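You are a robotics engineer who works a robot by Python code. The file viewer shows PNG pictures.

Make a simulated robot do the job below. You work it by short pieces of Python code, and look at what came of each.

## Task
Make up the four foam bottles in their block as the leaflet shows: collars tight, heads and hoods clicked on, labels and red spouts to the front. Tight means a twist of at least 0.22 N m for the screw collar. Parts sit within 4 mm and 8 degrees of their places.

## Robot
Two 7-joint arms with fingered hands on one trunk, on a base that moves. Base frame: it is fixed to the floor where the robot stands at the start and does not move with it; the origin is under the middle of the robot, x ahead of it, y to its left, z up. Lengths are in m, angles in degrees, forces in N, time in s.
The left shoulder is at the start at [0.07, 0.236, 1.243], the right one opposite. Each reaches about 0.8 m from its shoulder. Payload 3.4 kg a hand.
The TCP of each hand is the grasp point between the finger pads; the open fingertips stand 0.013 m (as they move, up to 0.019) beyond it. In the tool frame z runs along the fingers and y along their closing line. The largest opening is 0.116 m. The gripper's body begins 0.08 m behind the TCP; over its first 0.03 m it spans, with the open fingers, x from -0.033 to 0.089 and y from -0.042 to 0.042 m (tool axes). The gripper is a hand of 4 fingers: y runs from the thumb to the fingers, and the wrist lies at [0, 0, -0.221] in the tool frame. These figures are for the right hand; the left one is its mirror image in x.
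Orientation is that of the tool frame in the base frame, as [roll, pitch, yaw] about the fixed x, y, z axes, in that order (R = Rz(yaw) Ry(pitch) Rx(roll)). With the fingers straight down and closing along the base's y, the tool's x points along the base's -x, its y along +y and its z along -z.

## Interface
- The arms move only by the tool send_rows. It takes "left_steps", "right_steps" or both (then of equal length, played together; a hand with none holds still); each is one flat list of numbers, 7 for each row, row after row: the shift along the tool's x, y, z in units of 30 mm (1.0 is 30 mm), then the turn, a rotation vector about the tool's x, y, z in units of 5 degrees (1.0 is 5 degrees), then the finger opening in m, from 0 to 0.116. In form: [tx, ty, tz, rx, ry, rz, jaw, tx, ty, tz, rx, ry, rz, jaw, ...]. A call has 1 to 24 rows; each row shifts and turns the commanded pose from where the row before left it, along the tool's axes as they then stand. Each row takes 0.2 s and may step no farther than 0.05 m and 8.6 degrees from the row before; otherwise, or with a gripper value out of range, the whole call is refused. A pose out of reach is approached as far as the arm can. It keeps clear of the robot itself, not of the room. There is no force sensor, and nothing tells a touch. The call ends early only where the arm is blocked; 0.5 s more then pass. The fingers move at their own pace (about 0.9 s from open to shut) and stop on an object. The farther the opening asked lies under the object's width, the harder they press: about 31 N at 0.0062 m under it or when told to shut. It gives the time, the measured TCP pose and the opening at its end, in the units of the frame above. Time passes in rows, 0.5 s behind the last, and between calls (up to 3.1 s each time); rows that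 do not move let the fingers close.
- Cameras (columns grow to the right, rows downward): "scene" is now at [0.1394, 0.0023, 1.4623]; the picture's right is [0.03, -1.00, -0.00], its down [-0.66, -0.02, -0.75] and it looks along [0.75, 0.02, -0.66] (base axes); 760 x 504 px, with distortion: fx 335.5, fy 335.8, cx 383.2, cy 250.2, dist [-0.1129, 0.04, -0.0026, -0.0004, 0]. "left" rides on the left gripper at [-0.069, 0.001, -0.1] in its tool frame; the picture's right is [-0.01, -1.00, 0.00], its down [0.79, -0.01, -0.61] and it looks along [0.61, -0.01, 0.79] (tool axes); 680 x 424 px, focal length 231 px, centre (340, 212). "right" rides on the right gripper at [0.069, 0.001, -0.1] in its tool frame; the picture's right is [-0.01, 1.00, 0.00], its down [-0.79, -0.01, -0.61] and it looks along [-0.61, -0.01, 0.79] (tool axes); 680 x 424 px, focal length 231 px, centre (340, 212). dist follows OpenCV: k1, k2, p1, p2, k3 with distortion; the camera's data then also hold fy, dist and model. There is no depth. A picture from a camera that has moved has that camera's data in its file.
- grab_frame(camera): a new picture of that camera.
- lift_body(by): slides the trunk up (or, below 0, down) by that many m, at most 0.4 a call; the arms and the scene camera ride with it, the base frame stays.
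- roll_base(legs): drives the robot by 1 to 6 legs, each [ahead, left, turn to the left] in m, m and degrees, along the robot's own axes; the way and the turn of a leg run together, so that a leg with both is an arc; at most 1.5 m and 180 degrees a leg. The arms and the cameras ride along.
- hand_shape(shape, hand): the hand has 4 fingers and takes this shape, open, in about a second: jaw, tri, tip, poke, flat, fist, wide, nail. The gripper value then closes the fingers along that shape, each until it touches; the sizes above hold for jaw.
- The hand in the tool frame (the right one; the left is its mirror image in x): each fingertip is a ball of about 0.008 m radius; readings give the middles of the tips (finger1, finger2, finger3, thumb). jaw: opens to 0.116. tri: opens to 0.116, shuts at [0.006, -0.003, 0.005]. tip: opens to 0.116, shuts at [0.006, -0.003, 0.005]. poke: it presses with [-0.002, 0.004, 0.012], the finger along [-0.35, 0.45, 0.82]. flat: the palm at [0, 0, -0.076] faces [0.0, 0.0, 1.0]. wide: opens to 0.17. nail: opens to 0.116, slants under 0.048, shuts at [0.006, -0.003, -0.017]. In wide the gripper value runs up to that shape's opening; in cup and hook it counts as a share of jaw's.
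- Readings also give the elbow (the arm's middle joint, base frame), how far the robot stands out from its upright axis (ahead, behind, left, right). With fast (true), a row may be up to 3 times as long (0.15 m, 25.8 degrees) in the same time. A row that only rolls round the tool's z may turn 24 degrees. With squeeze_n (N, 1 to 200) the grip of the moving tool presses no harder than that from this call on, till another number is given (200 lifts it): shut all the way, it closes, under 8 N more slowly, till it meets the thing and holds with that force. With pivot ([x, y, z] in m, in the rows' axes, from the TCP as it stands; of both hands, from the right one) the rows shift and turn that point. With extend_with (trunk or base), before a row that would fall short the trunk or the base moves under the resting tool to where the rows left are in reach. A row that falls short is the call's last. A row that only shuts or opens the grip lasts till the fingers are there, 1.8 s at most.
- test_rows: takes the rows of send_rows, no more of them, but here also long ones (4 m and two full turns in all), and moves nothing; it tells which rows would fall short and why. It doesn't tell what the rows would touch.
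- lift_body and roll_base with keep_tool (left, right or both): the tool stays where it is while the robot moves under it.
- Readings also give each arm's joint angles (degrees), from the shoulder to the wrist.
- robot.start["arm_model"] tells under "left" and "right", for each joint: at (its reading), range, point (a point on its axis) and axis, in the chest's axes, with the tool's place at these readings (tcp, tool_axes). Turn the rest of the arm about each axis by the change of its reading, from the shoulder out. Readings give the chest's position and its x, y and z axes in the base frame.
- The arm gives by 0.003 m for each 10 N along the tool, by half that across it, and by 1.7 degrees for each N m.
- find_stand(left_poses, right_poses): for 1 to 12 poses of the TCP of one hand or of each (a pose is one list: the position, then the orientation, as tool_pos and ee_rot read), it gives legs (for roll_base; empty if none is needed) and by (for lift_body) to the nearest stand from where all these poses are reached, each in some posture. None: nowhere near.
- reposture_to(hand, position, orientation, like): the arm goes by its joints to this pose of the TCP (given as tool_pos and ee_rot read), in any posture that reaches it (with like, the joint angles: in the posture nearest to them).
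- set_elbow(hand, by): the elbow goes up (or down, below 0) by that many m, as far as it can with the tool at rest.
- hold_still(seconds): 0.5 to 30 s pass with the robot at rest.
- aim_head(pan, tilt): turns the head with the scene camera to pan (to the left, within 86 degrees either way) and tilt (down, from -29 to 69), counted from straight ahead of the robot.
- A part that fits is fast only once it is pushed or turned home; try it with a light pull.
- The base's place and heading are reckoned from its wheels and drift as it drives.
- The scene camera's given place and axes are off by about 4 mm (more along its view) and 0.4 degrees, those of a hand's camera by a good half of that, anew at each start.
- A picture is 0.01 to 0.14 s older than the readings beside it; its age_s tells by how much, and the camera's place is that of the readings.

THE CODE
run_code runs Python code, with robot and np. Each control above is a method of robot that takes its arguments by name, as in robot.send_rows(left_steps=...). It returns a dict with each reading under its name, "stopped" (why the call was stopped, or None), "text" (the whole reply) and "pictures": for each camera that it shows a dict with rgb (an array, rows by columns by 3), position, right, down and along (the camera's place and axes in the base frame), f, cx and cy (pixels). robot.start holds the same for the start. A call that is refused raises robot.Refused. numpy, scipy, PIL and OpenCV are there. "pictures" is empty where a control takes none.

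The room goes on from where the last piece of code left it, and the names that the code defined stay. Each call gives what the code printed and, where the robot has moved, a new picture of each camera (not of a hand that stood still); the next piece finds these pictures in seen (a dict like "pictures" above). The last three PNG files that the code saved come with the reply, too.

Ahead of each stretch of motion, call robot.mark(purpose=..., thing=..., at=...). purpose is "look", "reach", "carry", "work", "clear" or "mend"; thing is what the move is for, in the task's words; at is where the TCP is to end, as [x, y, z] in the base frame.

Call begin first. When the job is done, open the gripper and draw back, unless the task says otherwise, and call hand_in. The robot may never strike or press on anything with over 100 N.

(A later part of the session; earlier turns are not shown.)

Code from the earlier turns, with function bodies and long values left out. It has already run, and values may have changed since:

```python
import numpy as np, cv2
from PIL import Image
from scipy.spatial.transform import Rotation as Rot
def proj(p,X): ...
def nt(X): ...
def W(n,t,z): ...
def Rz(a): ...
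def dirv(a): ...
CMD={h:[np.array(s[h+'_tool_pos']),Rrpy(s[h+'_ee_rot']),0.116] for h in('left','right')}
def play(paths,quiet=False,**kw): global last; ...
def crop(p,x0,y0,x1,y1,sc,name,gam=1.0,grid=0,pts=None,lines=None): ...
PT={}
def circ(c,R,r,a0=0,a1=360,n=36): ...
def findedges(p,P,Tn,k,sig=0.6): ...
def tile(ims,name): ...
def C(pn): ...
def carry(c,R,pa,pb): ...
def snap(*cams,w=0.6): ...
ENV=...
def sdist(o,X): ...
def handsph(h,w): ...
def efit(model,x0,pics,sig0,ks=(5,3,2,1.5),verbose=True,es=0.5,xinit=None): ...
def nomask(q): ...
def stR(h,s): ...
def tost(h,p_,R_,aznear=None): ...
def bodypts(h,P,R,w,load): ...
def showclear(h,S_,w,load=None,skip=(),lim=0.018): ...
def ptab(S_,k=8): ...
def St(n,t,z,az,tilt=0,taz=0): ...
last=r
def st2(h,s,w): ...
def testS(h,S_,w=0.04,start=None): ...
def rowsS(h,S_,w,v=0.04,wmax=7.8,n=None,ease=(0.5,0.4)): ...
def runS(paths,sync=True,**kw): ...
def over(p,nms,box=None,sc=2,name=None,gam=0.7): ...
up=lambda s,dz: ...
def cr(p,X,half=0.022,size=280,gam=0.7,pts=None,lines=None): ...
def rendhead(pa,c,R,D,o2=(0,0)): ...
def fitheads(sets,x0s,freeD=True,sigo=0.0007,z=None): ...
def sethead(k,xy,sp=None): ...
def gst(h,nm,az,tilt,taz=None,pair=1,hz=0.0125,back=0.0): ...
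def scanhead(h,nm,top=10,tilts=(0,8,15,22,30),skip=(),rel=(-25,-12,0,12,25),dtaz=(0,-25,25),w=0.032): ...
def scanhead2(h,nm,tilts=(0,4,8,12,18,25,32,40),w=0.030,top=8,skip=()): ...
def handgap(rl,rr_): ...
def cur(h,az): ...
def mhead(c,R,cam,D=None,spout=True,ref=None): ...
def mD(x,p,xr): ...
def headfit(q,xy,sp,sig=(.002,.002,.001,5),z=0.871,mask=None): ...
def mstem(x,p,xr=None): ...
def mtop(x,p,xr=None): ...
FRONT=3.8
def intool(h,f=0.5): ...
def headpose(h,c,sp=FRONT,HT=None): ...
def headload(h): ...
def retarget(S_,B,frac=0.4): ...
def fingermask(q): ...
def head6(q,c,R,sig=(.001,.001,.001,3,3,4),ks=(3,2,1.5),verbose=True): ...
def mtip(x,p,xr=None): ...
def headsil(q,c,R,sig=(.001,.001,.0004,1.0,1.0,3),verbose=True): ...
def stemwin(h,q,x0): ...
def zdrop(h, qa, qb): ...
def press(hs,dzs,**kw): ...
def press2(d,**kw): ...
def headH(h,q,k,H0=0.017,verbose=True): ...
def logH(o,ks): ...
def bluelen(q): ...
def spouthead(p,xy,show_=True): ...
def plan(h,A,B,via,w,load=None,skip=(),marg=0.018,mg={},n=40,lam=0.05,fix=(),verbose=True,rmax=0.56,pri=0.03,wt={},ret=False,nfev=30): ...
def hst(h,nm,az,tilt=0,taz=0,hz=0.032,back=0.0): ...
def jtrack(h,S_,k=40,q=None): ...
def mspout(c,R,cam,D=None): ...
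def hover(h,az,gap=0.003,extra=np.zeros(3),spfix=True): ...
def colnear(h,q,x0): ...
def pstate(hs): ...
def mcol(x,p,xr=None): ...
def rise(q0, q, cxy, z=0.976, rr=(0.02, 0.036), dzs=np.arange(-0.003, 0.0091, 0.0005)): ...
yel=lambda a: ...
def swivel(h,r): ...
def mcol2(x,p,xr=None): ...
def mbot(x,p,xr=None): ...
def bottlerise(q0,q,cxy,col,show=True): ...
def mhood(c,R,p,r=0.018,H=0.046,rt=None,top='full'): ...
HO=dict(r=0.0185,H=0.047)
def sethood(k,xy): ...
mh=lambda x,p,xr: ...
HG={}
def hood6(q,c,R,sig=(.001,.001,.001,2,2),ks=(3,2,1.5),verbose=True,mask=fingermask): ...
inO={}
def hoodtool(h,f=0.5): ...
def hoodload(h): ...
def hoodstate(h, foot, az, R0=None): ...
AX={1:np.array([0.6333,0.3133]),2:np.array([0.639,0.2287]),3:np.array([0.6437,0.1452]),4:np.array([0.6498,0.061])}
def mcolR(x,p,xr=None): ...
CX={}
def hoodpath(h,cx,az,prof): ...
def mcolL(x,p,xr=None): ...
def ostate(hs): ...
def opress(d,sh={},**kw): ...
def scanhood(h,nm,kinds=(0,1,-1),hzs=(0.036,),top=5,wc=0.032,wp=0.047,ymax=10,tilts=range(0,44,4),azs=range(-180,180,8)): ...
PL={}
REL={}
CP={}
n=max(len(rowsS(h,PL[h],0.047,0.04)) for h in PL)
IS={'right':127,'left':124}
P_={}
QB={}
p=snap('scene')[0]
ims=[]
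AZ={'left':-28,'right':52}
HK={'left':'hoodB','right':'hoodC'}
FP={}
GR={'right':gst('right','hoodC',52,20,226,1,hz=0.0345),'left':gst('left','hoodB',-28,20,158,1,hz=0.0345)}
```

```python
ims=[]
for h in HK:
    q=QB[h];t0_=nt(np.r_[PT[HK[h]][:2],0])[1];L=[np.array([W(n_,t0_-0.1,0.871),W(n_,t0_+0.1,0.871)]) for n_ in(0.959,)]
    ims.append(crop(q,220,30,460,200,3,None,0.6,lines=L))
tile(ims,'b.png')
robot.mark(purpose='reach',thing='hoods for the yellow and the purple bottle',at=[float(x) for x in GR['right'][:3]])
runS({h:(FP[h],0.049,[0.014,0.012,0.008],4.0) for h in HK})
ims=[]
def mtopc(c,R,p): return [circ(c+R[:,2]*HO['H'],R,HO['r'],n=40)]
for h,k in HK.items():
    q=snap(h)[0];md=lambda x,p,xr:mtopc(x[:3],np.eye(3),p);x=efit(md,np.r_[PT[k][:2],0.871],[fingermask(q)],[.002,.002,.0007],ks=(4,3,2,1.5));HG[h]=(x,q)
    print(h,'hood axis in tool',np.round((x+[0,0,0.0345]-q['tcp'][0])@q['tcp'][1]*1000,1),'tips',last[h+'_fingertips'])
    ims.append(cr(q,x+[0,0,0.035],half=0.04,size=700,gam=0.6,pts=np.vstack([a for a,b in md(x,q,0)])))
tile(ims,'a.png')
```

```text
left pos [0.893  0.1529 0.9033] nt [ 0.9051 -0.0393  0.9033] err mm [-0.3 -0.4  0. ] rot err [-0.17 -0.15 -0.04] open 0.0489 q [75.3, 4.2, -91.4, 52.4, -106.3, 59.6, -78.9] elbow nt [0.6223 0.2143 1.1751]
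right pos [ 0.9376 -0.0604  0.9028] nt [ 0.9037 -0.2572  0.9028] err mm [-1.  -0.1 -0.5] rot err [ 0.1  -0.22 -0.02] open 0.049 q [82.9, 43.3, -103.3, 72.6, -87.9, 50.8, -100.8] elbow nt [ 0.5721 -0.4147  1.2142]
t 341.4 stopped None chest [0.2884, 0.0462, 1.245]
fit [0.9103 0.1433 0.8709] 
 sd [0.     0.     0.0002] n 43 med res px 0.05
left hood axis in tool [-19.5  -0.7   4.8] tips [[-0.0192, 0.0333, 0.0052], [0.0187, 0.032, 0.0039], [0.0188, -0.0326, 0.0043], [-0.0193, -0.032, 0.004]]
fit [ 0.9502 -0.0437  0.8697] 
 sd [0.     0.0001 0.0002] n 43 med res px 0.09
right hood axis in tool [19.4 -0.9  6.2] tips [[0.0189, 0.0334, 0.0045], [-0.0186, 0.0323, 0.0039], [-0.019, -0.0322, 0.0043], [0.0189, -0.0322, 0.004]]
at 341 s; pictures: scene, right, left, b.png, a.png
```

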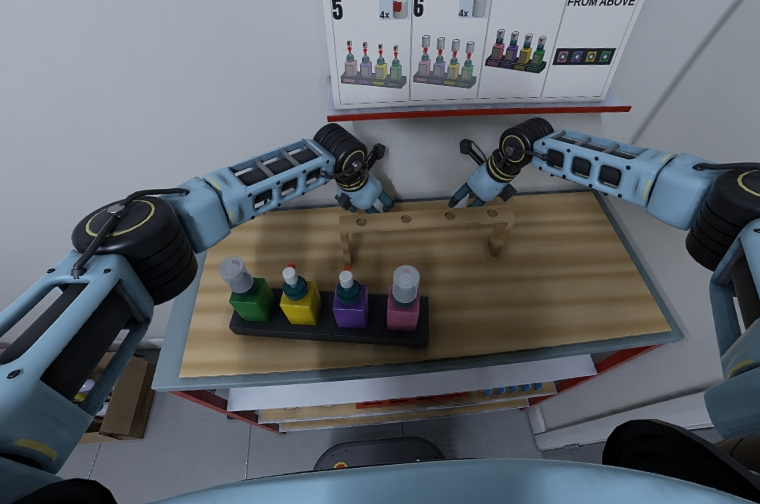

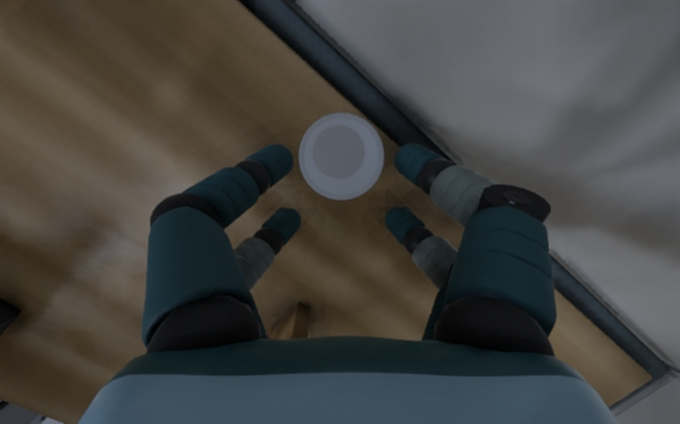

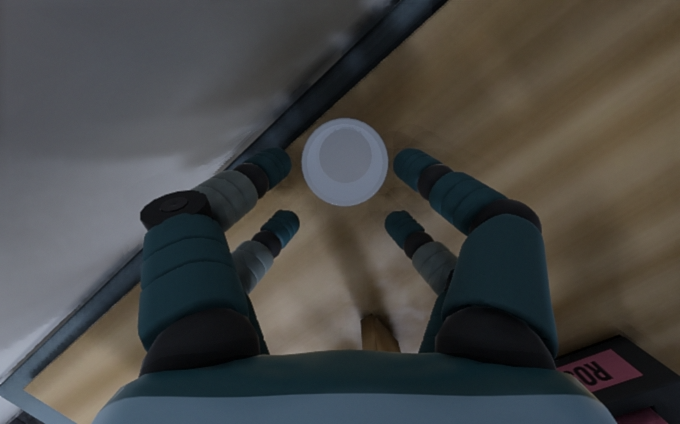

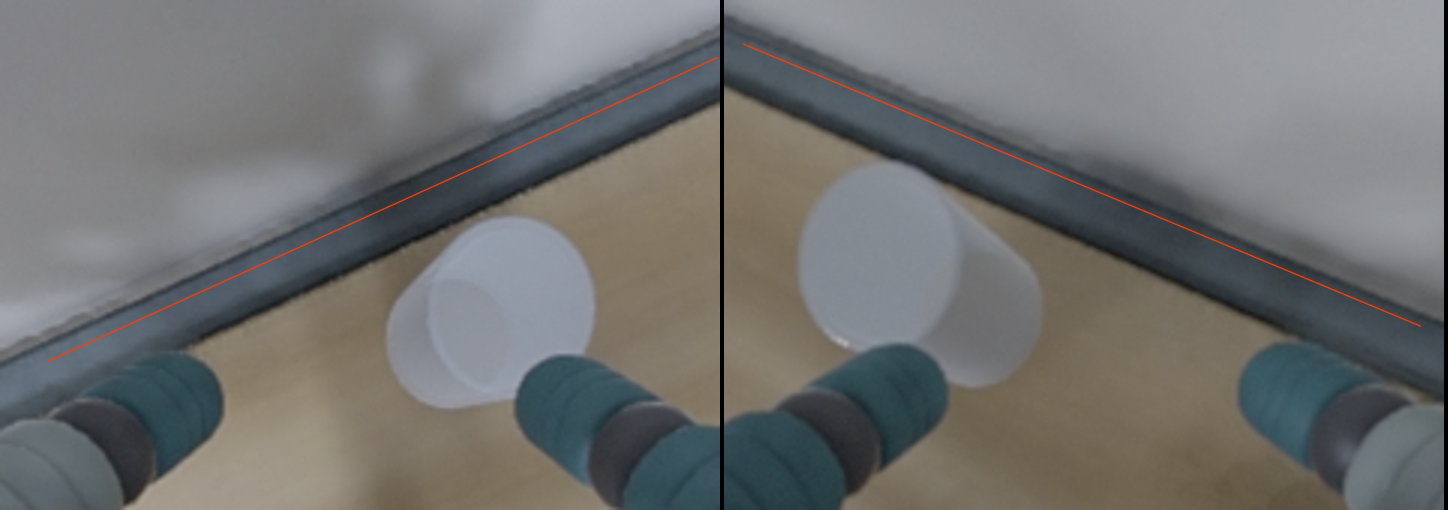

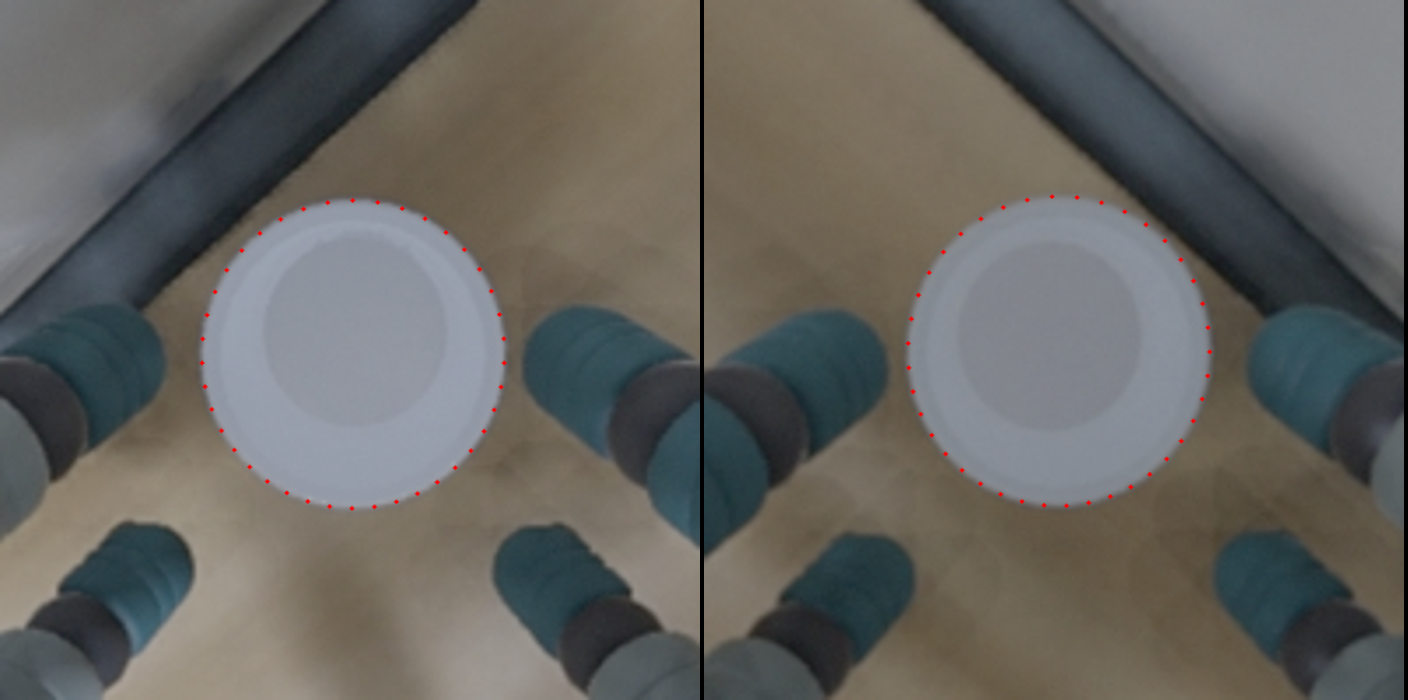

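```python
P_={}
for h,d in(('left',[-0.0005,-0.0003,0]),('right',[0.0008,-0.0005,0])):
    p_,R_=CMD[h][:2];d=R_@np.array(d);d[2]=0;p_=p_+d;P_[h]=[[p_,R_,0.044],[p_,R_,0.027]]
play(P_,squeeze_n=15)
def mhoodT(c,R,p,ri): return [circ(c+R[:,2]*HO['H'],R,HO['r'],n=40),circ(c,R,ri,n=32)]
def findedges_lo(p,P,Tn,k,sig=0.6):
    p2=dict(p);p2['rgb']=p['rgb'].astype(np.float32)*3;return _fe(p2,P,Tn,k,sig)
if '_fe' not in globals(): _fe=findedges
def hoodT(q,c,R,sig=(.001,.001,.001,2,2),ks=(3,2,1.5),verbose=True,fitri=False):
    global findedges
    po=lambda x:(c+x[:3],Rot.from_rotvec(np.radians([x[3],x[4],0])).as_matrix()@R)
    md=lambda x,p,xr:mhoodT(*po(x),p,x[5])
    findedges=findedges_lo
    try: x=efit(md,np.r_[np.zeros(5),HO.get('ri',0.0165)],[fingermask(q)],tuple(sig)+(0.001 if fitri else 1e-5,),ks=ks,verbose=False)
    finally: findedges=_fe
    c2,R2=po(x)
    if verbose: print('hood foot',np.round(c2,4),'tilt',np.round(np.degrees(R2[:2,2]),1),'in tool',np.round((c2+R2[:,2]*0.036-q['tcp'][0])@q['tcp'][1]*1000,1),'ri %.4f'%x[5])
    return (c2,R2),cr(q,c2+R2[:,2]*0.04,half=0.028,size=650,gam=0.6,pts=np.vstack([a for a,b in md(x,q,0)]))
ims=[]
for h in HK:
    x,q=HG[h];hoodT(q,x,np.eye(3),sig=(.001,.001,.0005,.01,.01),fitri=True)
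for h in HK:
    q=snap(h)[0];hh,im=hoodT(q,HG[h][0],np.eye(3),sig=(.002,.002,.002,2,2),fitri=True);inO[h]=(hh,q);ims.append(im);print(last[h+'_fingertips'])
tile(ims,'a.png')
```

```text
left pos [0.8929 0.1528 0.9034] nt [ 0.905  -0.0393  0.9034] err mm [-0.7 -0.   0.1] rot err [-0.17 -0.15 -0.14] open 0.0307 q [75.3, 4.2, -91.4, 52.4, -106.4, 59.5, -78.8] elbow nt [0.6223 0.2143 1.1751]
right pos [ 0.9377 -0.0603  0.9052] nt [ 0.9038 -0.2571  0.9052] err mm [-1.  -0.9  1.9] rot err [ 0.18 -0.28  0.08] open 0.0275 q [82.9, 43.2, -103.3, 72.6, -87.9, 50.8, -100.8] elbow nt [ 0.5721 -0.4147  1.2142]
t 343.2 stopped None chest [0.2884, 0.0462, 1.245]
hood foot [0.9103 0.1434 0.8709] tilt [-0. -0.] in tool [-20.   -0.6   3.4] ri 0.0164
hood foot [ 0.9502 -0.0437  0.8696] tilt [0. 0.] in tool [19.8 -0.9  4.8] ri 0.0163
hood foot [0.9111 0.143  0.871 ] tilt [0.3 0.3] in tool [-20.6  -0.    3.5] ri 0.0163
[[-0.0191, 0.0239, 0.0051], [0.0192, 0.0125, 0.0021], [0.0183, -0.0132, 0.0014], [-0.019, -0.0249, 0.004]]
hood foot [ 0.9507 -0.0438  0.8708] tilt [0.2 0. ] in tool [19.8  0.1  4.1] ri 0.0163
[[0.0188, 0.0233, 0.0045], [-0.0191, 0.0065, 0.0004], [-0.0191, -0.0077, -0.0004], [0.0195, -0.0229, 0.0047]]
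at 343 s; pictures: scene, right, left, a.png
```

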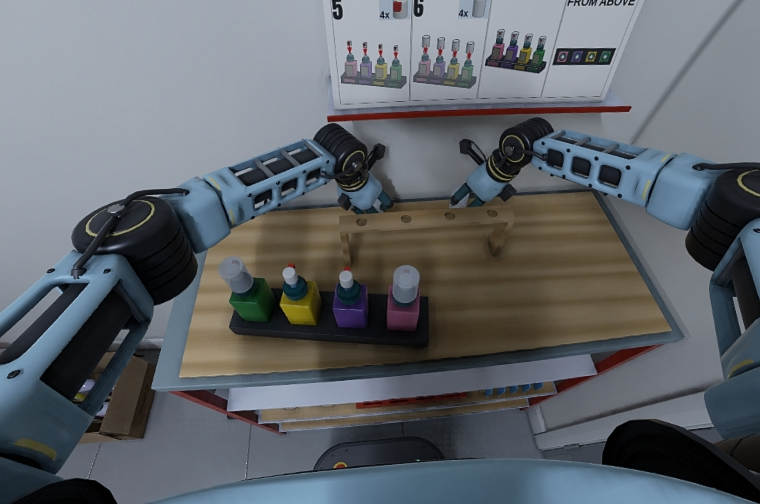

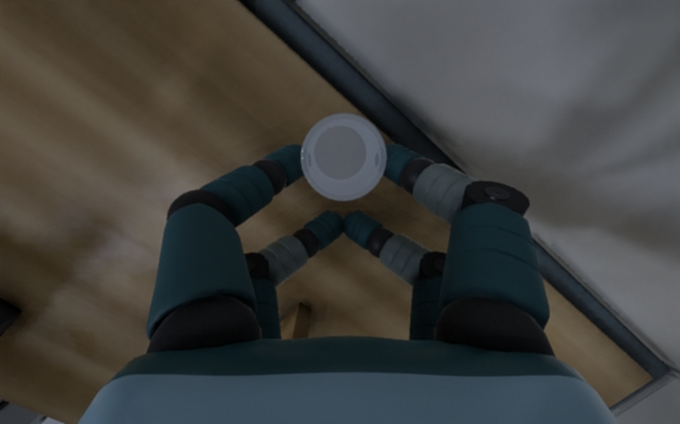

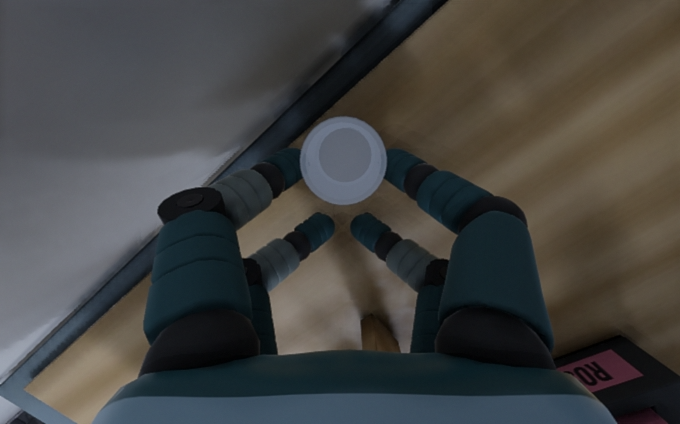

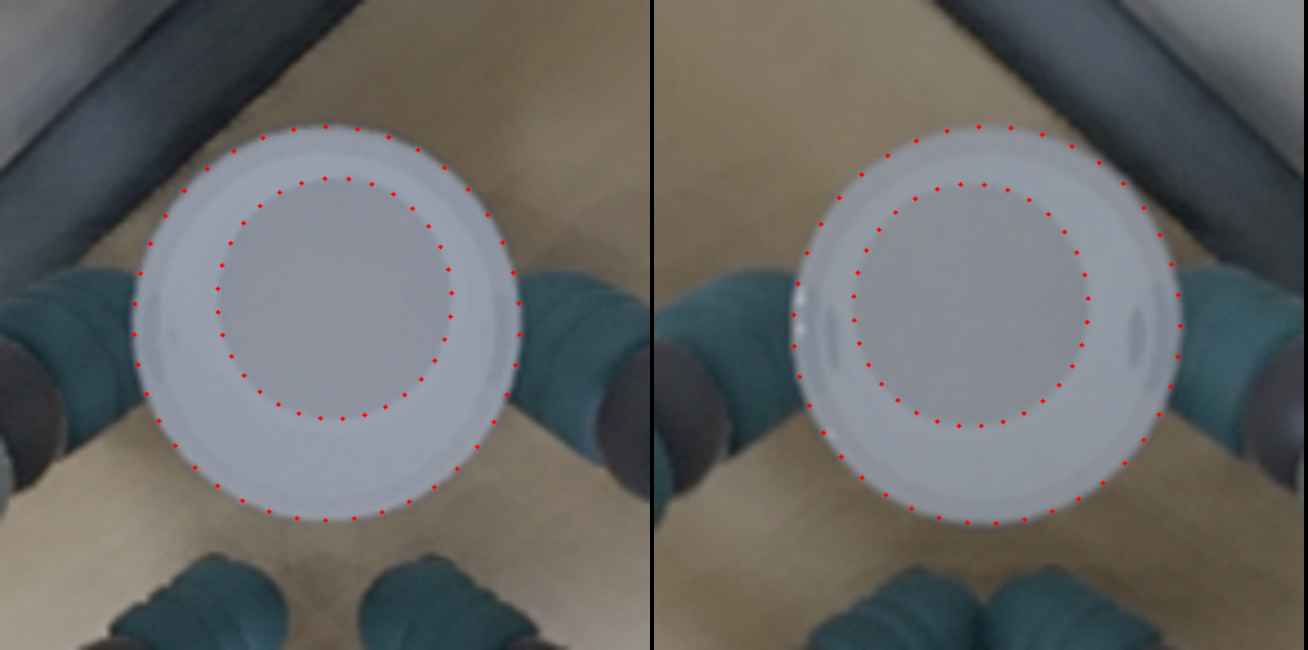

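```python
HO['ri']=0.0163
for k in('hoodB','hoodC'): ENV.pop(k,None)
OIN={h:hoodtool(h,0.7) for h in HK};KB={'left':2,'right':3};AZP={'left':-68,'right':80};BB={};PP={}
for h in HK:
    A=cur(h,AZ[h]);R0=Rz(AZP[h]-A[3])@CMD[h][1];B=hoodstate(h,np.r_[AX[KB[h]]+0.0025*dirv(FRONT)[:2],1.050],AZP[h],R0);BB[h]=B
    tl=np.hypot(*A[4:]);rel=np.degrees(np.arctan2(A[5],A[4]))-A[3];S=lambda n,t,z,az,dt=0:St(n,t,z,az,tl+dt,az+rel)
    A1=up(A,0.005)
    if h=='right': via=[S(0.905,-0.30,0.915,48,3),S(0.885,-0.37,0.93,44,6),S(0.80,-0.385,0.98,48,6),S(0.72,-0.27,1.07,60,2),S(0.665,-0.10,1.115,75)]
    else: via=[S(0.905,0.005,0.915,-24,3),S(0.89,0.075,0.93,-22,5),S(0.82,0.115,0.99,-30,5),S(0.74,0.115,1.08,-48,2),up(B,0.02)+np.r_[0.02,0.01,0,4,0,0]]
    Sx=plan(h,A1,B,via,0.033,hoodload(h),marg=0.02,n=60,pri=0.05,nfev=30);PP[h]=np.vstack([A[None],Sx]);ptab(PP[h],12);testS(h,PP[h],0.027);jtrack(h,PP[h])
    zt=np.degrees(np.arccos((stR(h,PP[h])@OIN[h][1][:,2])[:,2]));print('hood tilt max %.0f'%zt.max())
VV=[0.012,0.025,0.035,0.04,0.04,0.035,0.02]
n=max(len(rowsS(h,PP[h],0.027,VV,6.0)) for h in PP);RW={h:rowsS(h,PP[h],0.027,VV,6.0,n=n) for h in PP};print(n);handgap(RW['left'],RW['right'])
```

```text
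left clear: table/load 4@0, ledge/forearm 9@0, H2/load 10@98, wall/finger 10@0, wall/camera 12@0, wall/tip 15@0, rack/palm 15@10, ledge/wrist 15@3, table/tip 17@0, rack/finger 17@22, rack/backbox 18@2 | reach max 0.547
   nt [ 0.906 -0.039  0.903] az -28 tilt 20.0 taz 158
   nt [ 0.902 -0.014  0.918] az -26 tilt 24.1 taz 147
   nt [0.899 0.021 0.931] az -24 tilt 26.8 taz 144
   nt [0.895 0.054 0.945] az -23 tilt 26.5 taz 148
   nt [0.878 0.082 0.964] az -24 tilt 25.4 taz 152
   nt [0.851 0.099 0.984] az -28 tilt 24.5 taz 152
   nt [0.823 0.107 1.005] az -33 tilt 23.7 taz 150
   nt [0.794 0.111 1.028] az -38 tilt 22.9 taz 146
   nt [0.765 0.113 1.051] az -44 tilt 22.0 taz 140
   nt [0.737 0.113 1.071] az -51 tilt 21.4 taz 134
   nt [0.705 0.111 1.087] az -59 tilt 20.8 taz 126
   nt [0.672 0.108 1.082] az -68 tilt 20.2 taz 119
left every row is in reach
left fingertips at the last pose, as now bent (base frame): [[0.661, 0.239, 1.085], [0.636, 0.269, 1.075], [0.613, 0.259, 1.074], [0.615, 0.221, 1.084]]
left q min [  74.    3.  -91.   49. -106.   56. -103.] max [ 89.  62. -78. 130. -82.  78. -75.] end [  88.   62.  -79.  130.  -82.   78. -103.] elbow t [0.204 0.449] z min 1.173 err 0.0002
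hood tilt max 10
right clear: table/load 4@0, H3/load 10@99, wall/finger 11@0, ledge/forearm 12@0, rack/palm 12@5, wall/camera 12@0, ledge/wrist 15@0, wall/tip 15@0, table/tip 17@0, rack/backbox 18@0 | reach max 0.504
   nt [ 0.905 -0.256  0.903] az 52 tilt 20.0 taz -134
   nt [ 0.902 -0.299  0.915] az 46 tilt 28.0 taz -124
   nt [ 0.883 -0.343  0.936] az 43 tilt 34.7 taz -122
   nt [ 0.845 -0.357  0.972] az 47 tilt 33.7 taz -126
   nt [ 0.802 -0.358  1.012] az 51 tilt 32.0 taz -130
   nt [ 0.764 -0.33   1.047] az 55 tilt 29.5 taz -131
   nt [ 0.74  -0.285  1.068] az 59 tilt 27.4 taz -128
   nt [ 0.72  -0.232  1.084] az 63 tilt 25.8 taz -124
   nt [ 0.702 -0.176  1.095] az 67 tilt 24.6 taz -119
   nt [ 0.686 -0.124  1.101] az 71 tilt 23.5 taz -115
   nt [ 0.67  -0.067  1.1  ] az 75 tilt 22.2 taz -110
   nt [ 0.655 -0.013  1.083] az 80 tilt 20.3 taz -106
right every row is in reach
right fingertips at the last pose, as now bent (base frame): [[0.666, 0.14, 1.087], [0.644, 0.106, 1.077], [0.63, 0.108, 1.076], [0.621, 0.148, 1.085]]
right q min [  75.   35. -103.   71.  -92.   46. -120.] max [ 98.  87. -85. 133. -68.  75. -65.] end [ 97.  35. -88. 126. -92.  74. -65.] elbow t [-0.523 -0.384] z min 1.200 err 0.0001
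hood tilt max 17
23
hand gap mm [117 140 168 199 234 268 294 318 339 356 360 348 324 294 262 228 190 152 116  83  53  28  19]
at 343 s; pictures: scene
```

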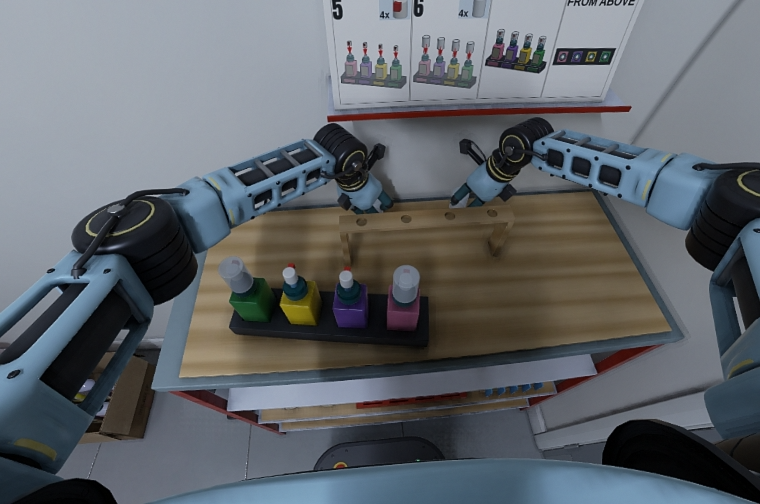

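```python
AZP={'left':-38,'right':58}
for h in HK:
    A=cur(h,AZ[h]);R0=Rz(AZP[h]-A[3])@CMD[h][1];B=hoodstate(h,np.r_[AX[KB[h]]+0.0025*dirv(FRONT)[:2],1.050],AZP[h],R0);BB[h]=B
    tl=np.hypot(*A[4:]);rel=np.degrees(np.arctan2(A[5],A[4]))-A[3];S=lambda n,t,z,az,dt=0:St(n,t,z,az,tl+dt,az+rel)
    A1=up(A,0.005)
    if h=='right': via=[S(0.905,-0.30,0.915,48,3),S(0.885,-0.365,0.93,44,6),S(0.80,-0.37,0.99,48,6),S(0.72,-0.26,1.075,53,2),S(0.665,-0.09,1.115,57)]
    else: via=[S(0.905,0.005,0.915,-24,3),S(0.89,0.075,0.93,-22,5),S(0.82,0.11,0.99,-27,5),S(0.74,0.11,1.08,-33,2),up(B,0.02)+np.r_[0.02,0.005,0,1,0,0]]
    Sx=plan(h,A1,B,via,0.033,hoodload(h),marg=0.02,n=60,pri=0.05,nfev=30);PP[h]=np.vstack([A[None],Sx]);testS(h,PP[h],0.027);jtrack(h,PP[h])
IW=int(np.argmax((np.array([nt(s[:3])[1] for s in PP['right']])>-0.16)&(np.arange(len(PP['right']))>60)));print(IW,nt(PP['right'][IW][:3]))
P_={'left':(PP['left'],0.027,VV,6.0),'right':(PP['right'][:IW+1],0.027,VV,6.0)}
n=max(len(rowsS(h,*a)) for h,a in P_.items());handgap(*[rowsS(h,*P_[h],n=n) for h in('left','right')])
```

```text
left clear: table/load 4@0, ledge/forearm 9@0, H2/load 10@98, wall/finger 10@0, wall/camera 12@0, wall/tip 15@0, rack/palm 15@10, ledge/wrist 15@3, table/tip 17@0, rack/finger 17@22, rack/backbox 18@2 | reach max 0.547
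left every row is in reach
left fingertips at the last pose, as now bent (base frame): [[0.653, 0.249, 1.085], [0.617, 0.262, 1.075], [0.601, 0.242, 1.074], [0.623, 0.21, 1.084]]
left q min [  74.    3.  -91.   49. -106.   56.  -80.] max [ 91.  61. -80. 138. -93.  80. -62.] end [ 90.  61. -80. 138. -94.  80. -62.] elbow t [0.204 0.445] z min 1.173 err 0.0002
right clear: table/load 4@0, H3/load 10@99, wall/finger 11@0, ledge/forearm 12@0, rack/palm 12@5, wall/camera 12@0, ledge/wrist 15@0, wall/tip 15@0, table/tip 17@0, rack/backbox 18@0 | reach max 0.504
right every row is in reach
right fingertips at the last pose, as now bent (base frame): [[0.663, 0.131, 1.087], [0.63, 0.109, 1.077], [0.618, 0.116, 1.076], [0.624, 0.156, 1.085]]
right q min [  75.   30. -103.   71.  -98.   45. -119.] max [ 99.  88. -85. 136. -68.  80. -36.] end [ 98.  30. -88. 128. -98.  80. -36.] elbow t [-0.524 -0.362] z min 1.200 err 0.0001
112 [ 0.6987 -0.1593  1.0927]
hand gap mm [118 147 181 222 268 304 333 355 363 354 327 293 260 229 203 182 176]
at 343 s; pictures: scene
```

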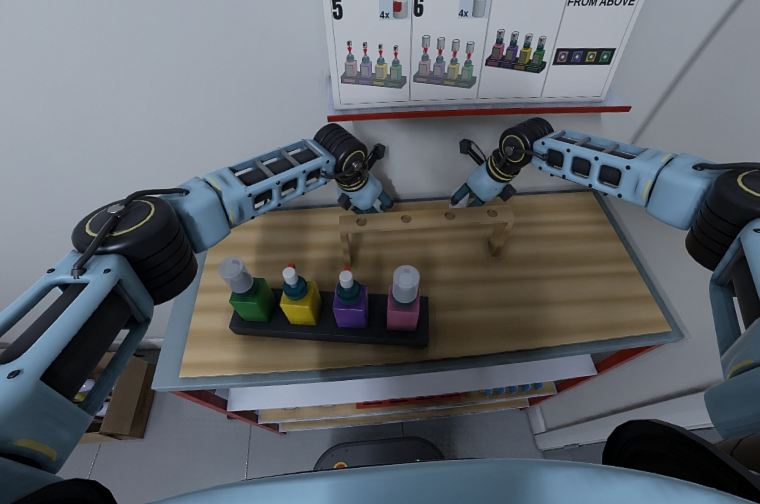

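```python
print([j['range'] for j in robot.start['arm_model']['left']['joints']] if 'joints' in robot.start['arm_model']['left'] else robot.start['arm_model']['left'])
for az in(-38,-55):
    h='left';R0=Rz(az-cur(h,AZ[h])[3])@CMD[h][1];B=hoodstate(h,np.r_[AX[2],1.050],az,R0)
    full=np.vstack([retarget(PP[h],B,0.6),np.linspace(B,up(B,-0.06),20)]);testS(h,full,0.027);jtrack(h,full)
    X,rr,tag,L=bodypts(h,full[-1:,:3],stR(h,full[-1:]),0.03,None);print('wrist',np.round(nt(full[-1,:3]-stR(h,full[-1])[0][:,2]*0.221),3),L)
```

```text
{'at': [111.33, 47.33, -79.89, 113.43, -65.63, 106.99, -18.77], 'range': [[-66.0, 170.0], [-23.0, 147.0], [-147.0, 147.0], [2.0, 144.0], [-164.0, 164.0], [-115.0, 115.0], [-172.0, 172.0]], 'point': [[0.0663, 0.1692, 0.0003], [0.0663, 0.2361, 0.0003], [0.1181, 0.2965, 0.0207], [0.2563, 0.4181, 0.0805], [0.3097, 0.342, 0.1205], [0.3733, 0.1553, 0.1813], [0.3736, 0.1552, 0.1263]], 'axis': [[0.0, -1.0, 0.0], [-0.3665, 0.0, 0.9304], [-0.6306, -0.7352, -0.2484], [0.4809, -0.119, -0.8687], [-0.3081, 0.9046, -0.2945], [0.9462, 0.3237, 0.0045], [-0.005, 0.0008, 1.0]], 'slides': [False, False, False, False, False, False, False], 'tcp': [0.3744, 0.1551, -0.0401], 'tool_axes': [[-1.0, -0.002, -0.005], [-0.002, 1.0, -0.0008], [0.005, -0.0008, -1.0]]}
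left every row is in reach
left fingertips at the last pose, as now bent (base frame): [[0.65, 0.248, 1.025], [0.614, 0.262, 1.015], [0.599, 0.242, 1.014], [0.62, 0.21, 1.024]]
left q min [  74.    3.  -91.   49. -106.   56.  -80.] max [ 91.  62. -80. 140. -93.  80. -61.] end [  83.   62.  -87.  139. -106.   74.  -61.] elbow t [0.204 0.448] z min 1.173 err 0.0002
wrist [0.604 0.157 1.23 ] [0.2553]
left every row is in reach
left fingertips at the last pose, as now bent (base frame): [[0.655, 0.243, 1.025], [0.624, 0.267, 1.015], [0.604, 0.252, 1.014], [0.615, 0.215, 1.024]]
left q min [  74.    3.  -91.   49. -106.   56.  -86.] max [ 90.  64. -79. 135. -87.  78. -71.] end [ 83.  64. -86. 135. -98.  71. -85.] elbow t [0.204 0.453] z min 1.173 err 0.0002
wrist [0.628 0.174 1.23 ] [0.2743]
at 343 s; pictures: scene
```

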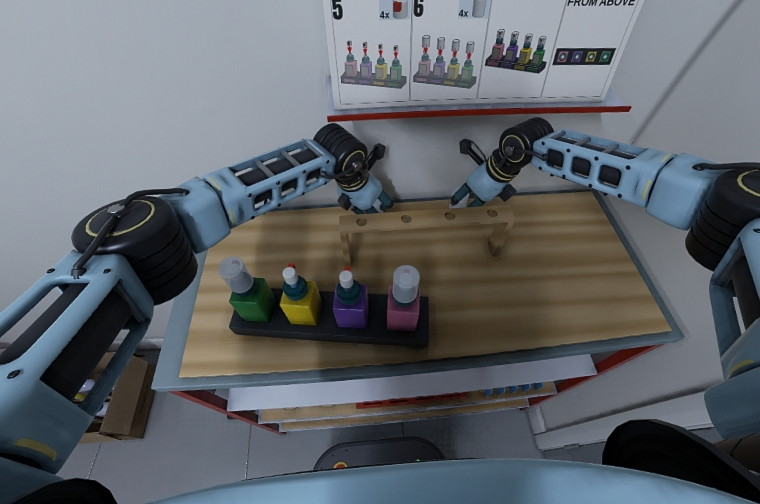

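```python
h='left';AZP[h]=-58;R0=Rz(AZP[h]-cur(h,AZ[h])[3])@CMD[h][1];BB[h]=hoodstate(h,np.r_[AX[2]+0.0025*dirv(FRONT)[:2],1.050],AZP[h],R0)
PP[h]=retarget(PP[h],BB[h],0.55);showclear(h,PP[h],0.033,hoodload(h),lim=0.016)
VV=[0.01,0.022,0.032,0.038,0.038,0.03,0.016]
robot.mark(purpose='carry',thing='hoods to the yellow and the purple bottle',at=[float(v) for v in BB['left'][:3]])
runS({'left':(PP['left'],0.027,VV,5.5),'right':(PP['right'][:IW+1],0.027,VV,5.5)})
ims=[]
for h in HK:
    q=snap(h)[0];hh,im=hoodT(q,*carry(*inO[h][0],inO[h][1],q),sig=(.001,.001,.001,3,3),ks=(4,3,2,1.5));inO[h]=(hh,q);ims.append(im)
q=inO['left'][1]
def enh(q,u,v,k=50,sc=7,pts=None):
    p2=dict(q);a=q['rgb'].astype(np.float32);yy,xx=np.mgrid[:a.shape[0],:a.shape[1]];m=(xx-u)**2+(yy-v)**2<30**2;mu=a[m].mean(0)
    p2['rgb']=np.clip((a-mu)*4+128,0,255).astype(np.uint8);return crop(p2,int(u)-k,int(v)-k,int(u)+k,int(v)+k,sc,None,1.0,pts=pts)
u,v=proj(q,inO['left'][0][0]);ims.append(enh(q,u,v,46))
tile(ims,'a.png')
```

```text
left clear: table/load -1@0, ledge/forearm 9@0, H2/load 10@98, wall/finger 10@0, wall/camera 12@0, table/tip 12@0, wall/tip 15@0, rack/palm 15@11, ledge/wrist 15@3 | reach max 0.549
left pos [0.6285 0.246  1.081 ] nt [0.6663 0.1076 1.081 ] err mm [-2.2 -0.3 -1.2] rot err [ 0.05 -0.06 -0.11] open 0.0279 q [90.1, 62.6, -80.2, 133.7, -86.0, 77.1, -88.7] elbow nt [0.5047 0.4524 1.2501]
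right pos [ 0.7138 -0.0091  1.0934] nt [ 0.6958 -0.1597  1.0934] err mm [-2.8 -1.1  0.7] rot err [0.07 0.12 0.18] open 0.0277 q [97.9, 66.8, -87.0, 137.2, -95.7, 74.0, -58.4] elbow nt [ 0.4899 -0.4908  1.2629]
t 348.4 stopped None chest [0.285, 0.0465, 1.2437]
hood foot [0.6415 0.228  1.0493] tilt [-0.7 -0.8] in tool [-21.7  -0.2   4.2] ri 0.0163
hood foot [0.73   0.0089 1.0605] tilt [-4. -2.] in tool [19.5 -0.1  5.4] ri 0.0163
at 348 s; pictures: scene, right, left, a.png
```

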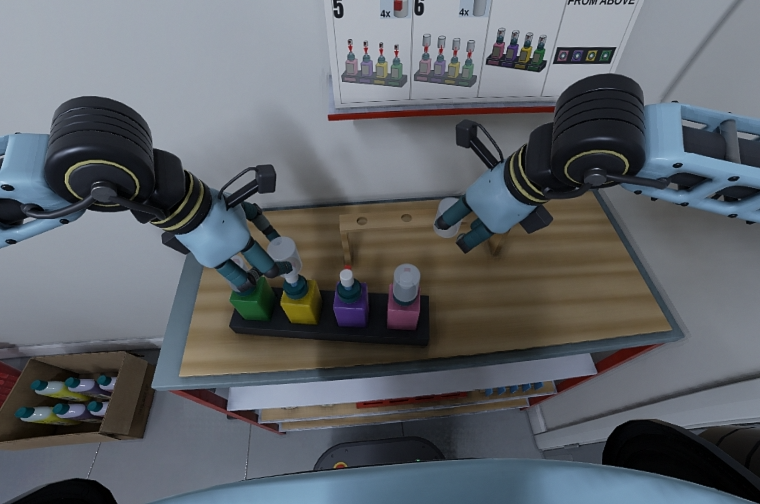

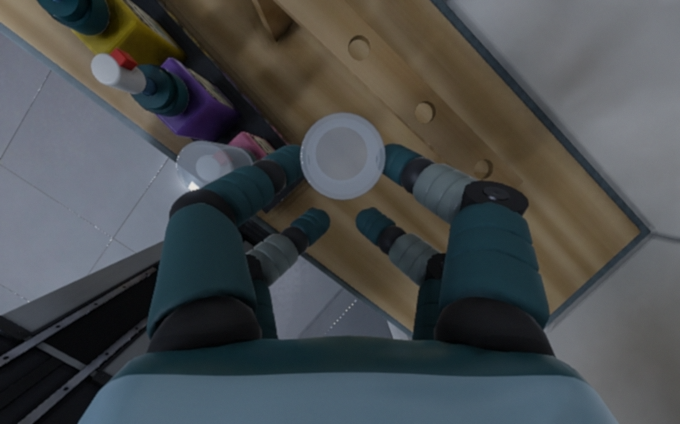

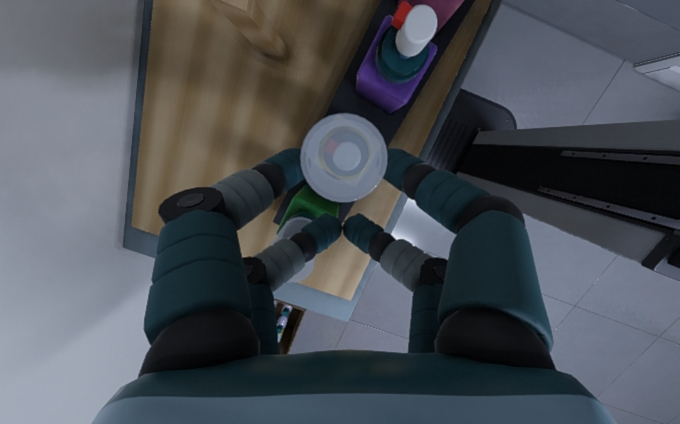

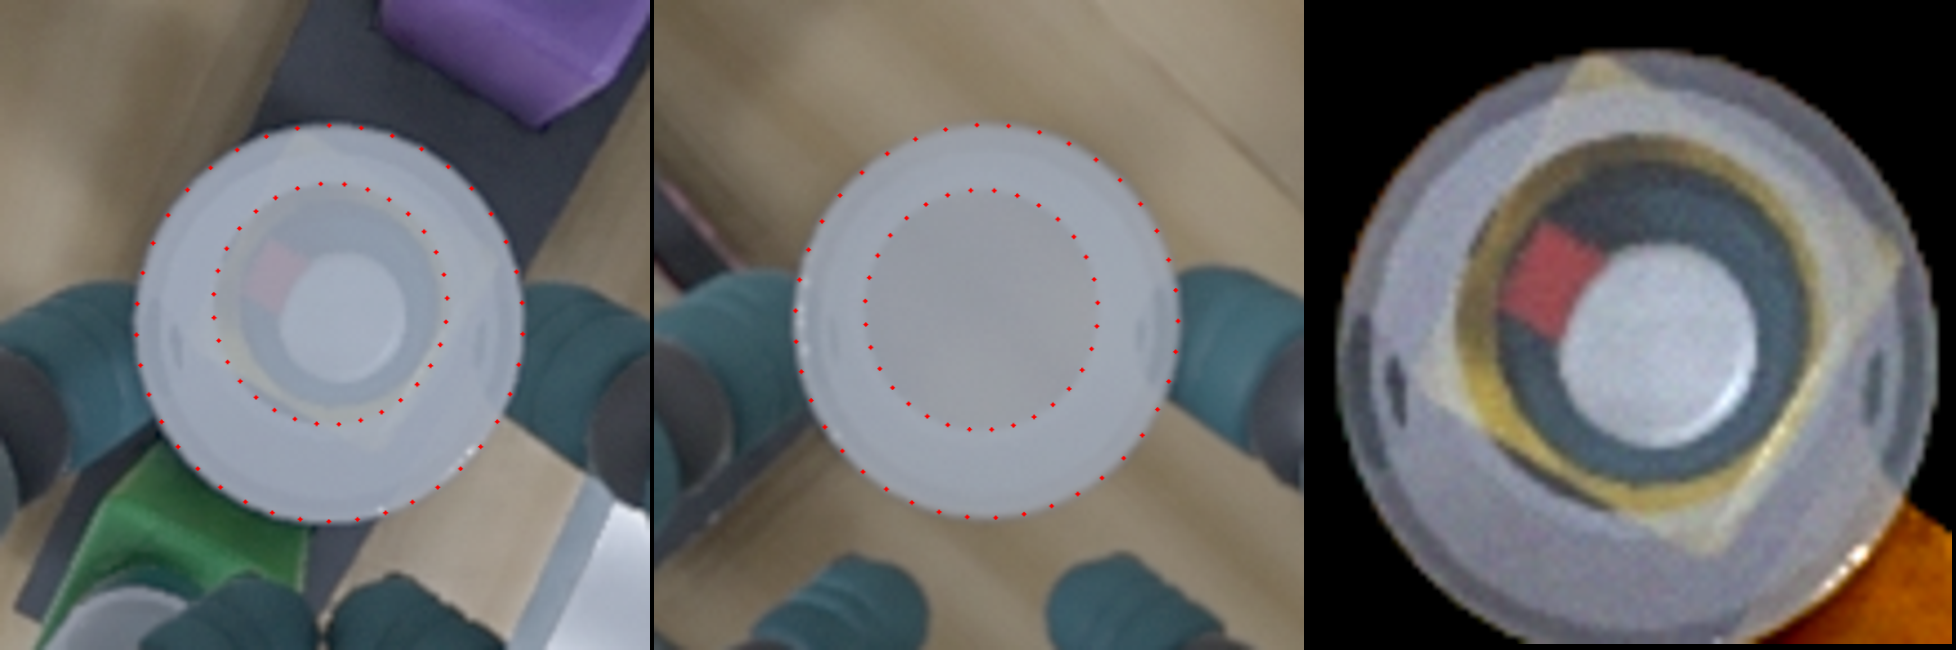

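```python
def seethru(q,x0,zt=1.0415,collar=True):
    global findedges
    findedges=findedges_lo
    try:
        xh=efit(lambda x,p,xr:[circ(np.r_[x,zt],Rz(FRONT),0.009,45,315,24)],x0,[nomask(q)],[.003,.003],ks=(4,3,2,1.5),verbose=False)
        xc=efit(lambda x,p,xr:[circ(np.r_[x,0.9996],Rz(FRONT),0.0184,30,330,30)],xh,[nomask(q)],[.002,.002],ks=(2,1.5,1.2),verbose=False) if collar else xh
    finally: findedges=_fe
    pts=np.vstack([circ(np.r_[xh,zt],np.eye(3),0.009,n=20)[0]]+([circ(np.r_[xc,0.9996],np.eye(3),0.0184,n=24)[0]] if collar else []))
    return xh,xc,pts
h='left';(c,R),q=inO[h];xh,xc,pts=seethru(q,AX[2]);print('head',xh,'collar',xc,'foot-head',np.round((c[:2]-xh)*1000,1),'foot-collar',np.round((c[:2]-xc)*1000,1))
u,v=proj(q,c);Image.fromarray(enh(q,u,v,46,8,pts)).save('a.png')
```

```text
head [0.6389 0.2286] collar [0.6392 0.2297] foot-head [ 2.6 -0.7] foot-collar [ 2.3 -1.8]
at 348 s; pictures: a.png
```

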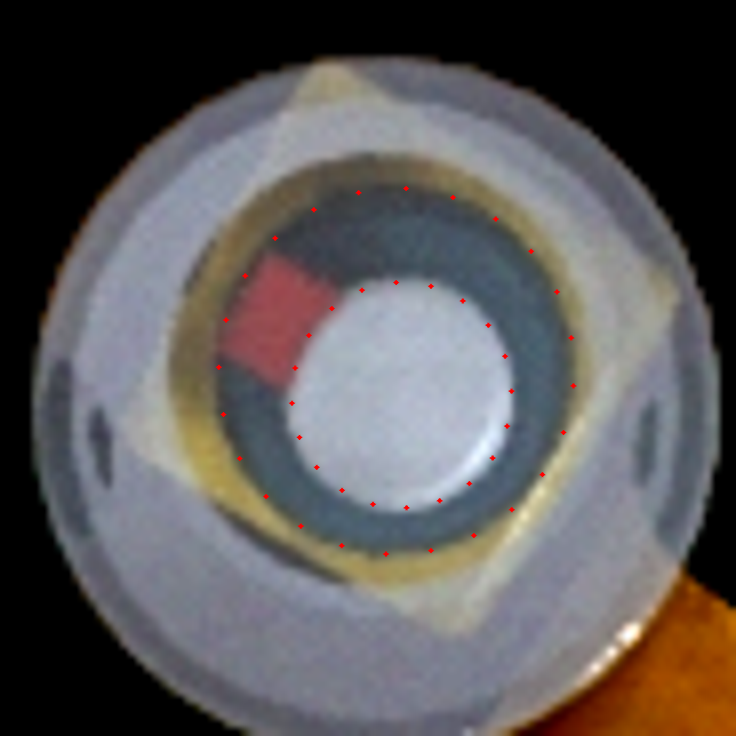

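```python
h='left';CX[h]=np.array([0.6388,0.2286])
S_=hoodpath(h,CX[h],AZP[h],[(1.044,0.0026),(1.034,0.0024),(1.021,0.0004),(1.0100,0.0)]);showclear(h,S_,0.033,None,lim=0.02)
robot.mark(purpose='carry',thing='hood over the yellow head',at=[float(v) for v in S_[-1][:3]])
runS({h:(S_,0.027,[0.005,0.008,0.008,0.005])})
def toplook(h):
    q=snap(h)[0];c,R=carry(*inO[h][0],inO[h][1],q);hh,im=hoodT(q,c,R,sig=(.0007,.0007,.001,1.5,1.5));inO[h]=(hh,q);c,R=hh
    xh,xc,pts=seethru(q,CX[h],collar=False);a=c+R[:,2]*(1.0415-c[2]);print('hood axis - head top',np.round((a[:2]-xh)*1000,1))
    u,v=proj(q,c);p=snap('scene')[0]
    tile([im,enh(q,u,v,46,7,pts),cr(p,np.r_[CX[h],1.02],half=0.035,size=650)],'a.png');return q
q=toplook(h)
```

```text
left clear: H2/tip 3@97, O1/finger 5@97, O1/tip 13@97, H2/finger 15@97, H1/finger 15@97, P2/tip 17@97 | reach max 0.288
left pos [0.6254 0.2458 1.0415] nt [0.6632 0.1081 1.0415] err mm [-2.5 -1.2 -1.4] rot err [ 0.05 -0.06 -0.11] open 0.0274 q [85.3, 63.8, -83.6, 135.2, -92.8, 73.1, -88.7] elbow nt [0.5018 0.4541 1.2357]
t 350.4 stopped None chest [0.285, 0.0467, 1.2437]
hood foot [0.6392 0.2283 1.0104] tilt [-0.7 -0.8] in tool [-22.   -0.1   4.2] ri 0.0163
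hood axis - head top [-0.4 -0.6]
at 350 s; pictures: scene, left, a.png
```

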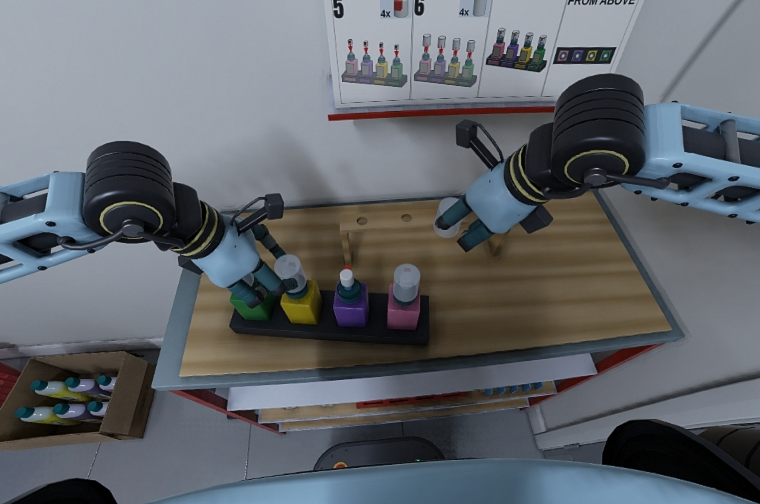

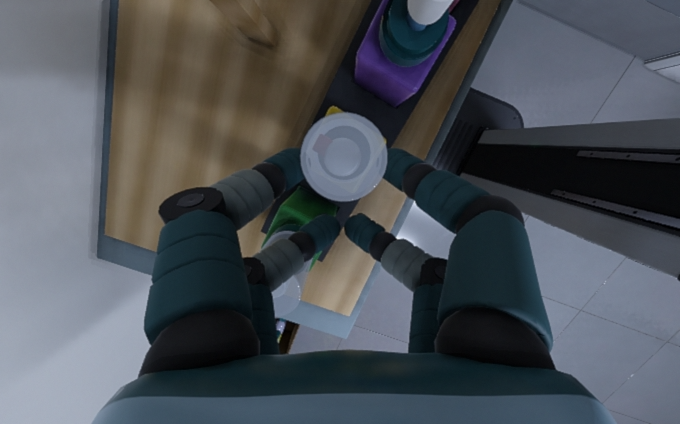

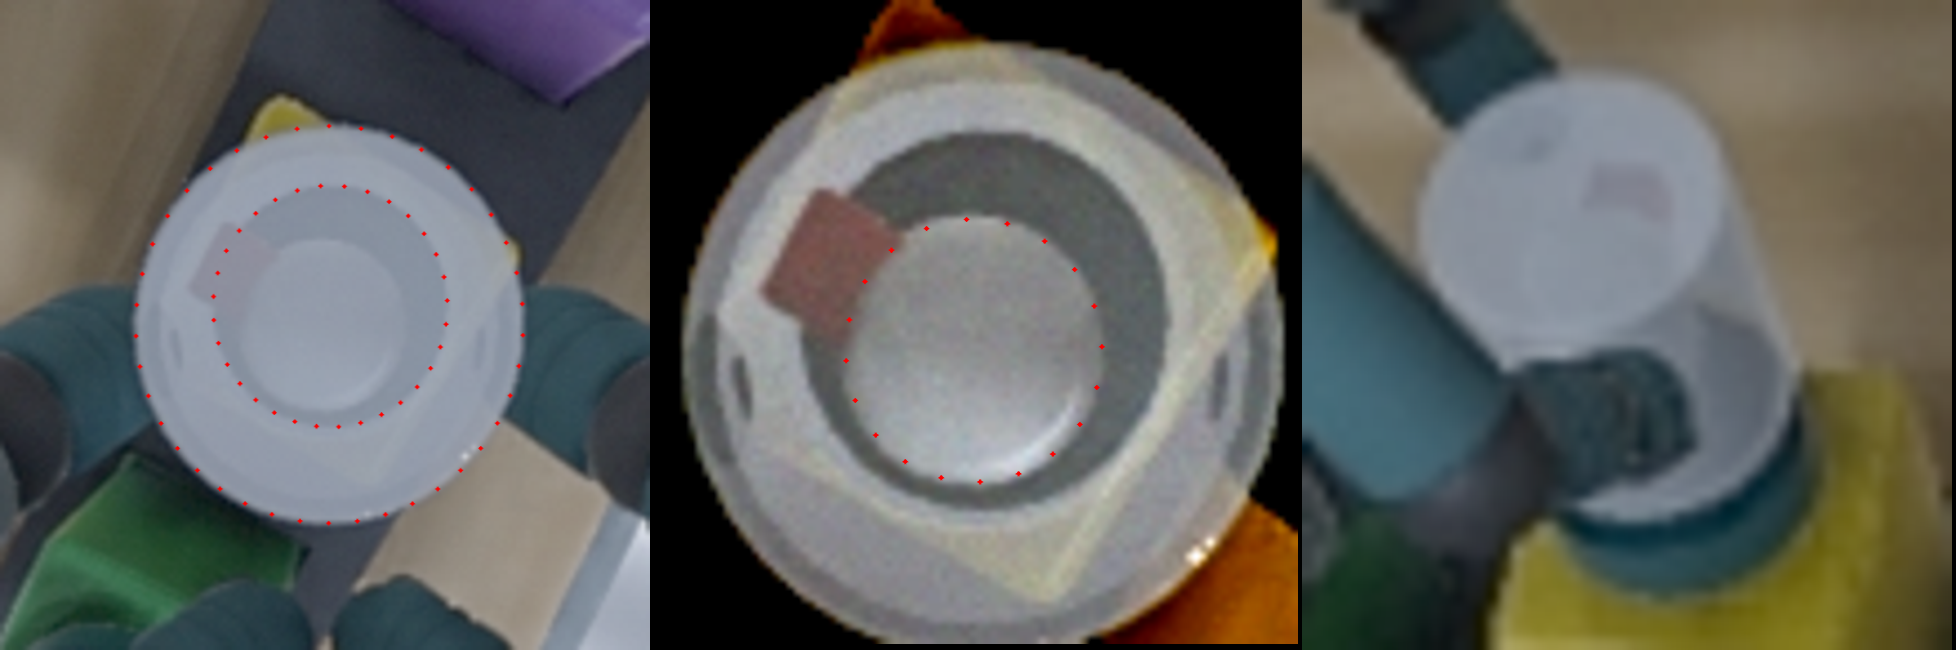

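```python
h='left';print(last['left_fingertips']);print(np.round(handsph(h,0.0)[:7],3))
def fargap(h,s,nm,wfar=0.0):
    S=handsph(h,wfar);S=S[S[:,4]!=4];X=S[:,:3]@stR(h,s)[0].T+s[:3];d=np.min([sdist(o,X) for o in ENV[nm]],0)-S[:,3];i=d.argmin();return round(d[i]*1000,1),np.round(S[i,:3],3)
A=cur(h,-58);c=inO[h][0][0]
for daz in(-30,-20,-10,0,10,20):
    Q=Rz(daz);p_=c+Q@(A[:3]-c);s=tost(h,p_,Q@CMD[h][1],-58)
    print(daz,[fargap(h,up(s,dz),'O1',w) for dz,w in((0,0),(-0.013,0),(-0.013,0.015),(-0.011,0.046))])
p=snap('scene')[0];crop(p,190,215,330,330,8,'a.png',0.7);
```

```text
[[-0.0196, 0.0229, 0.0046], [0.0191, 0.0086, -0.0003], [0.0193, -0.0088, 0.0012], [-0.0191, -0.0242, 0.005]]
[[ 0.019 -0.032 -0.069  0.01   0.   ]
 [ 0.019 -0.038 -0.055  0.01   0.   ]
 [ 0.019 -0.044 -0.042  0.01   0.   ]
 [ 0.019 -0.035 -0.03   0.009  0.   ]
 [ 0.019 -0.026 -0.019  0.009  0.   ]
 [ 0.019 -0.017 -0.007  0.009  0.   ]
 [ 0.019 -0.008  0.005  0.008  1.   ]]
-30 [(np.float64(18.0), array([ 0.019, -0.017, -0.007])), (np.float64(18.0), array([ 0.019, -0.017, -0.007])), (np.float64(20.3), array([ 0.019, -0.023, -0.007])), (np.float64(27.0), array([ 0.019, -0.036, -0.007]))]
-20 [(np.float64(14.6), array([ 0.019,  0.026, -0.019])), (np.float64(13.2), array([ 0.019,  0.026, -0.019])), (np.float64(15.1), array([ 0.019,  0.031, -0.019])), (np.float64(20.4), array([ 0.019,  0.041, -0.019]))]
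-10 [(np.float64(9.2), array([ 0.019,  0.026, -0.019])), (np.float64(5.8), array([ 0.019,  0.035, -0.03 ])), (np.float64(6.8), array([ 0.019,  0.039, -0.03 ])), (np.float64(10.2), array([ 0.019,  0.041, -0.019]))]
0 [(np.float64(7.0), array([ 0.019,  0.026, -0.019])), (np.float64(0.5), array([ 0.019,  0.035, -0.03 ])), (np.float64(0.3), array([ 0.019,  0.039, -0.03 ])), (np.float64(1.4), array([ 0.019,  0.041, -0.019]))]
10 [(np.float64(8.3), array([ 0.019,  0.026, -0.019])), (np.float64(-0.1), array([ 0.019,  0.035, -0.03 ])), (np.float64(-1.5), array([ 0.019,  0.039, -0.03 ])), (np.float64(-3.7), array([ 0.019,  0.041, -0.019]))]
20 [(np.float64(13.0), array([ 0.019,  0.026, -0.019])), (np.float64(3.8), array([ 0.019,  0.035, -0.03 ])), (np.float64(1.1), array([ 0.019,  0.039, -0.03 ])), (np.float64(-2.6), array([ 0.019,  0.041, -0.019]))]
at 350 s; pictures: a.png
```

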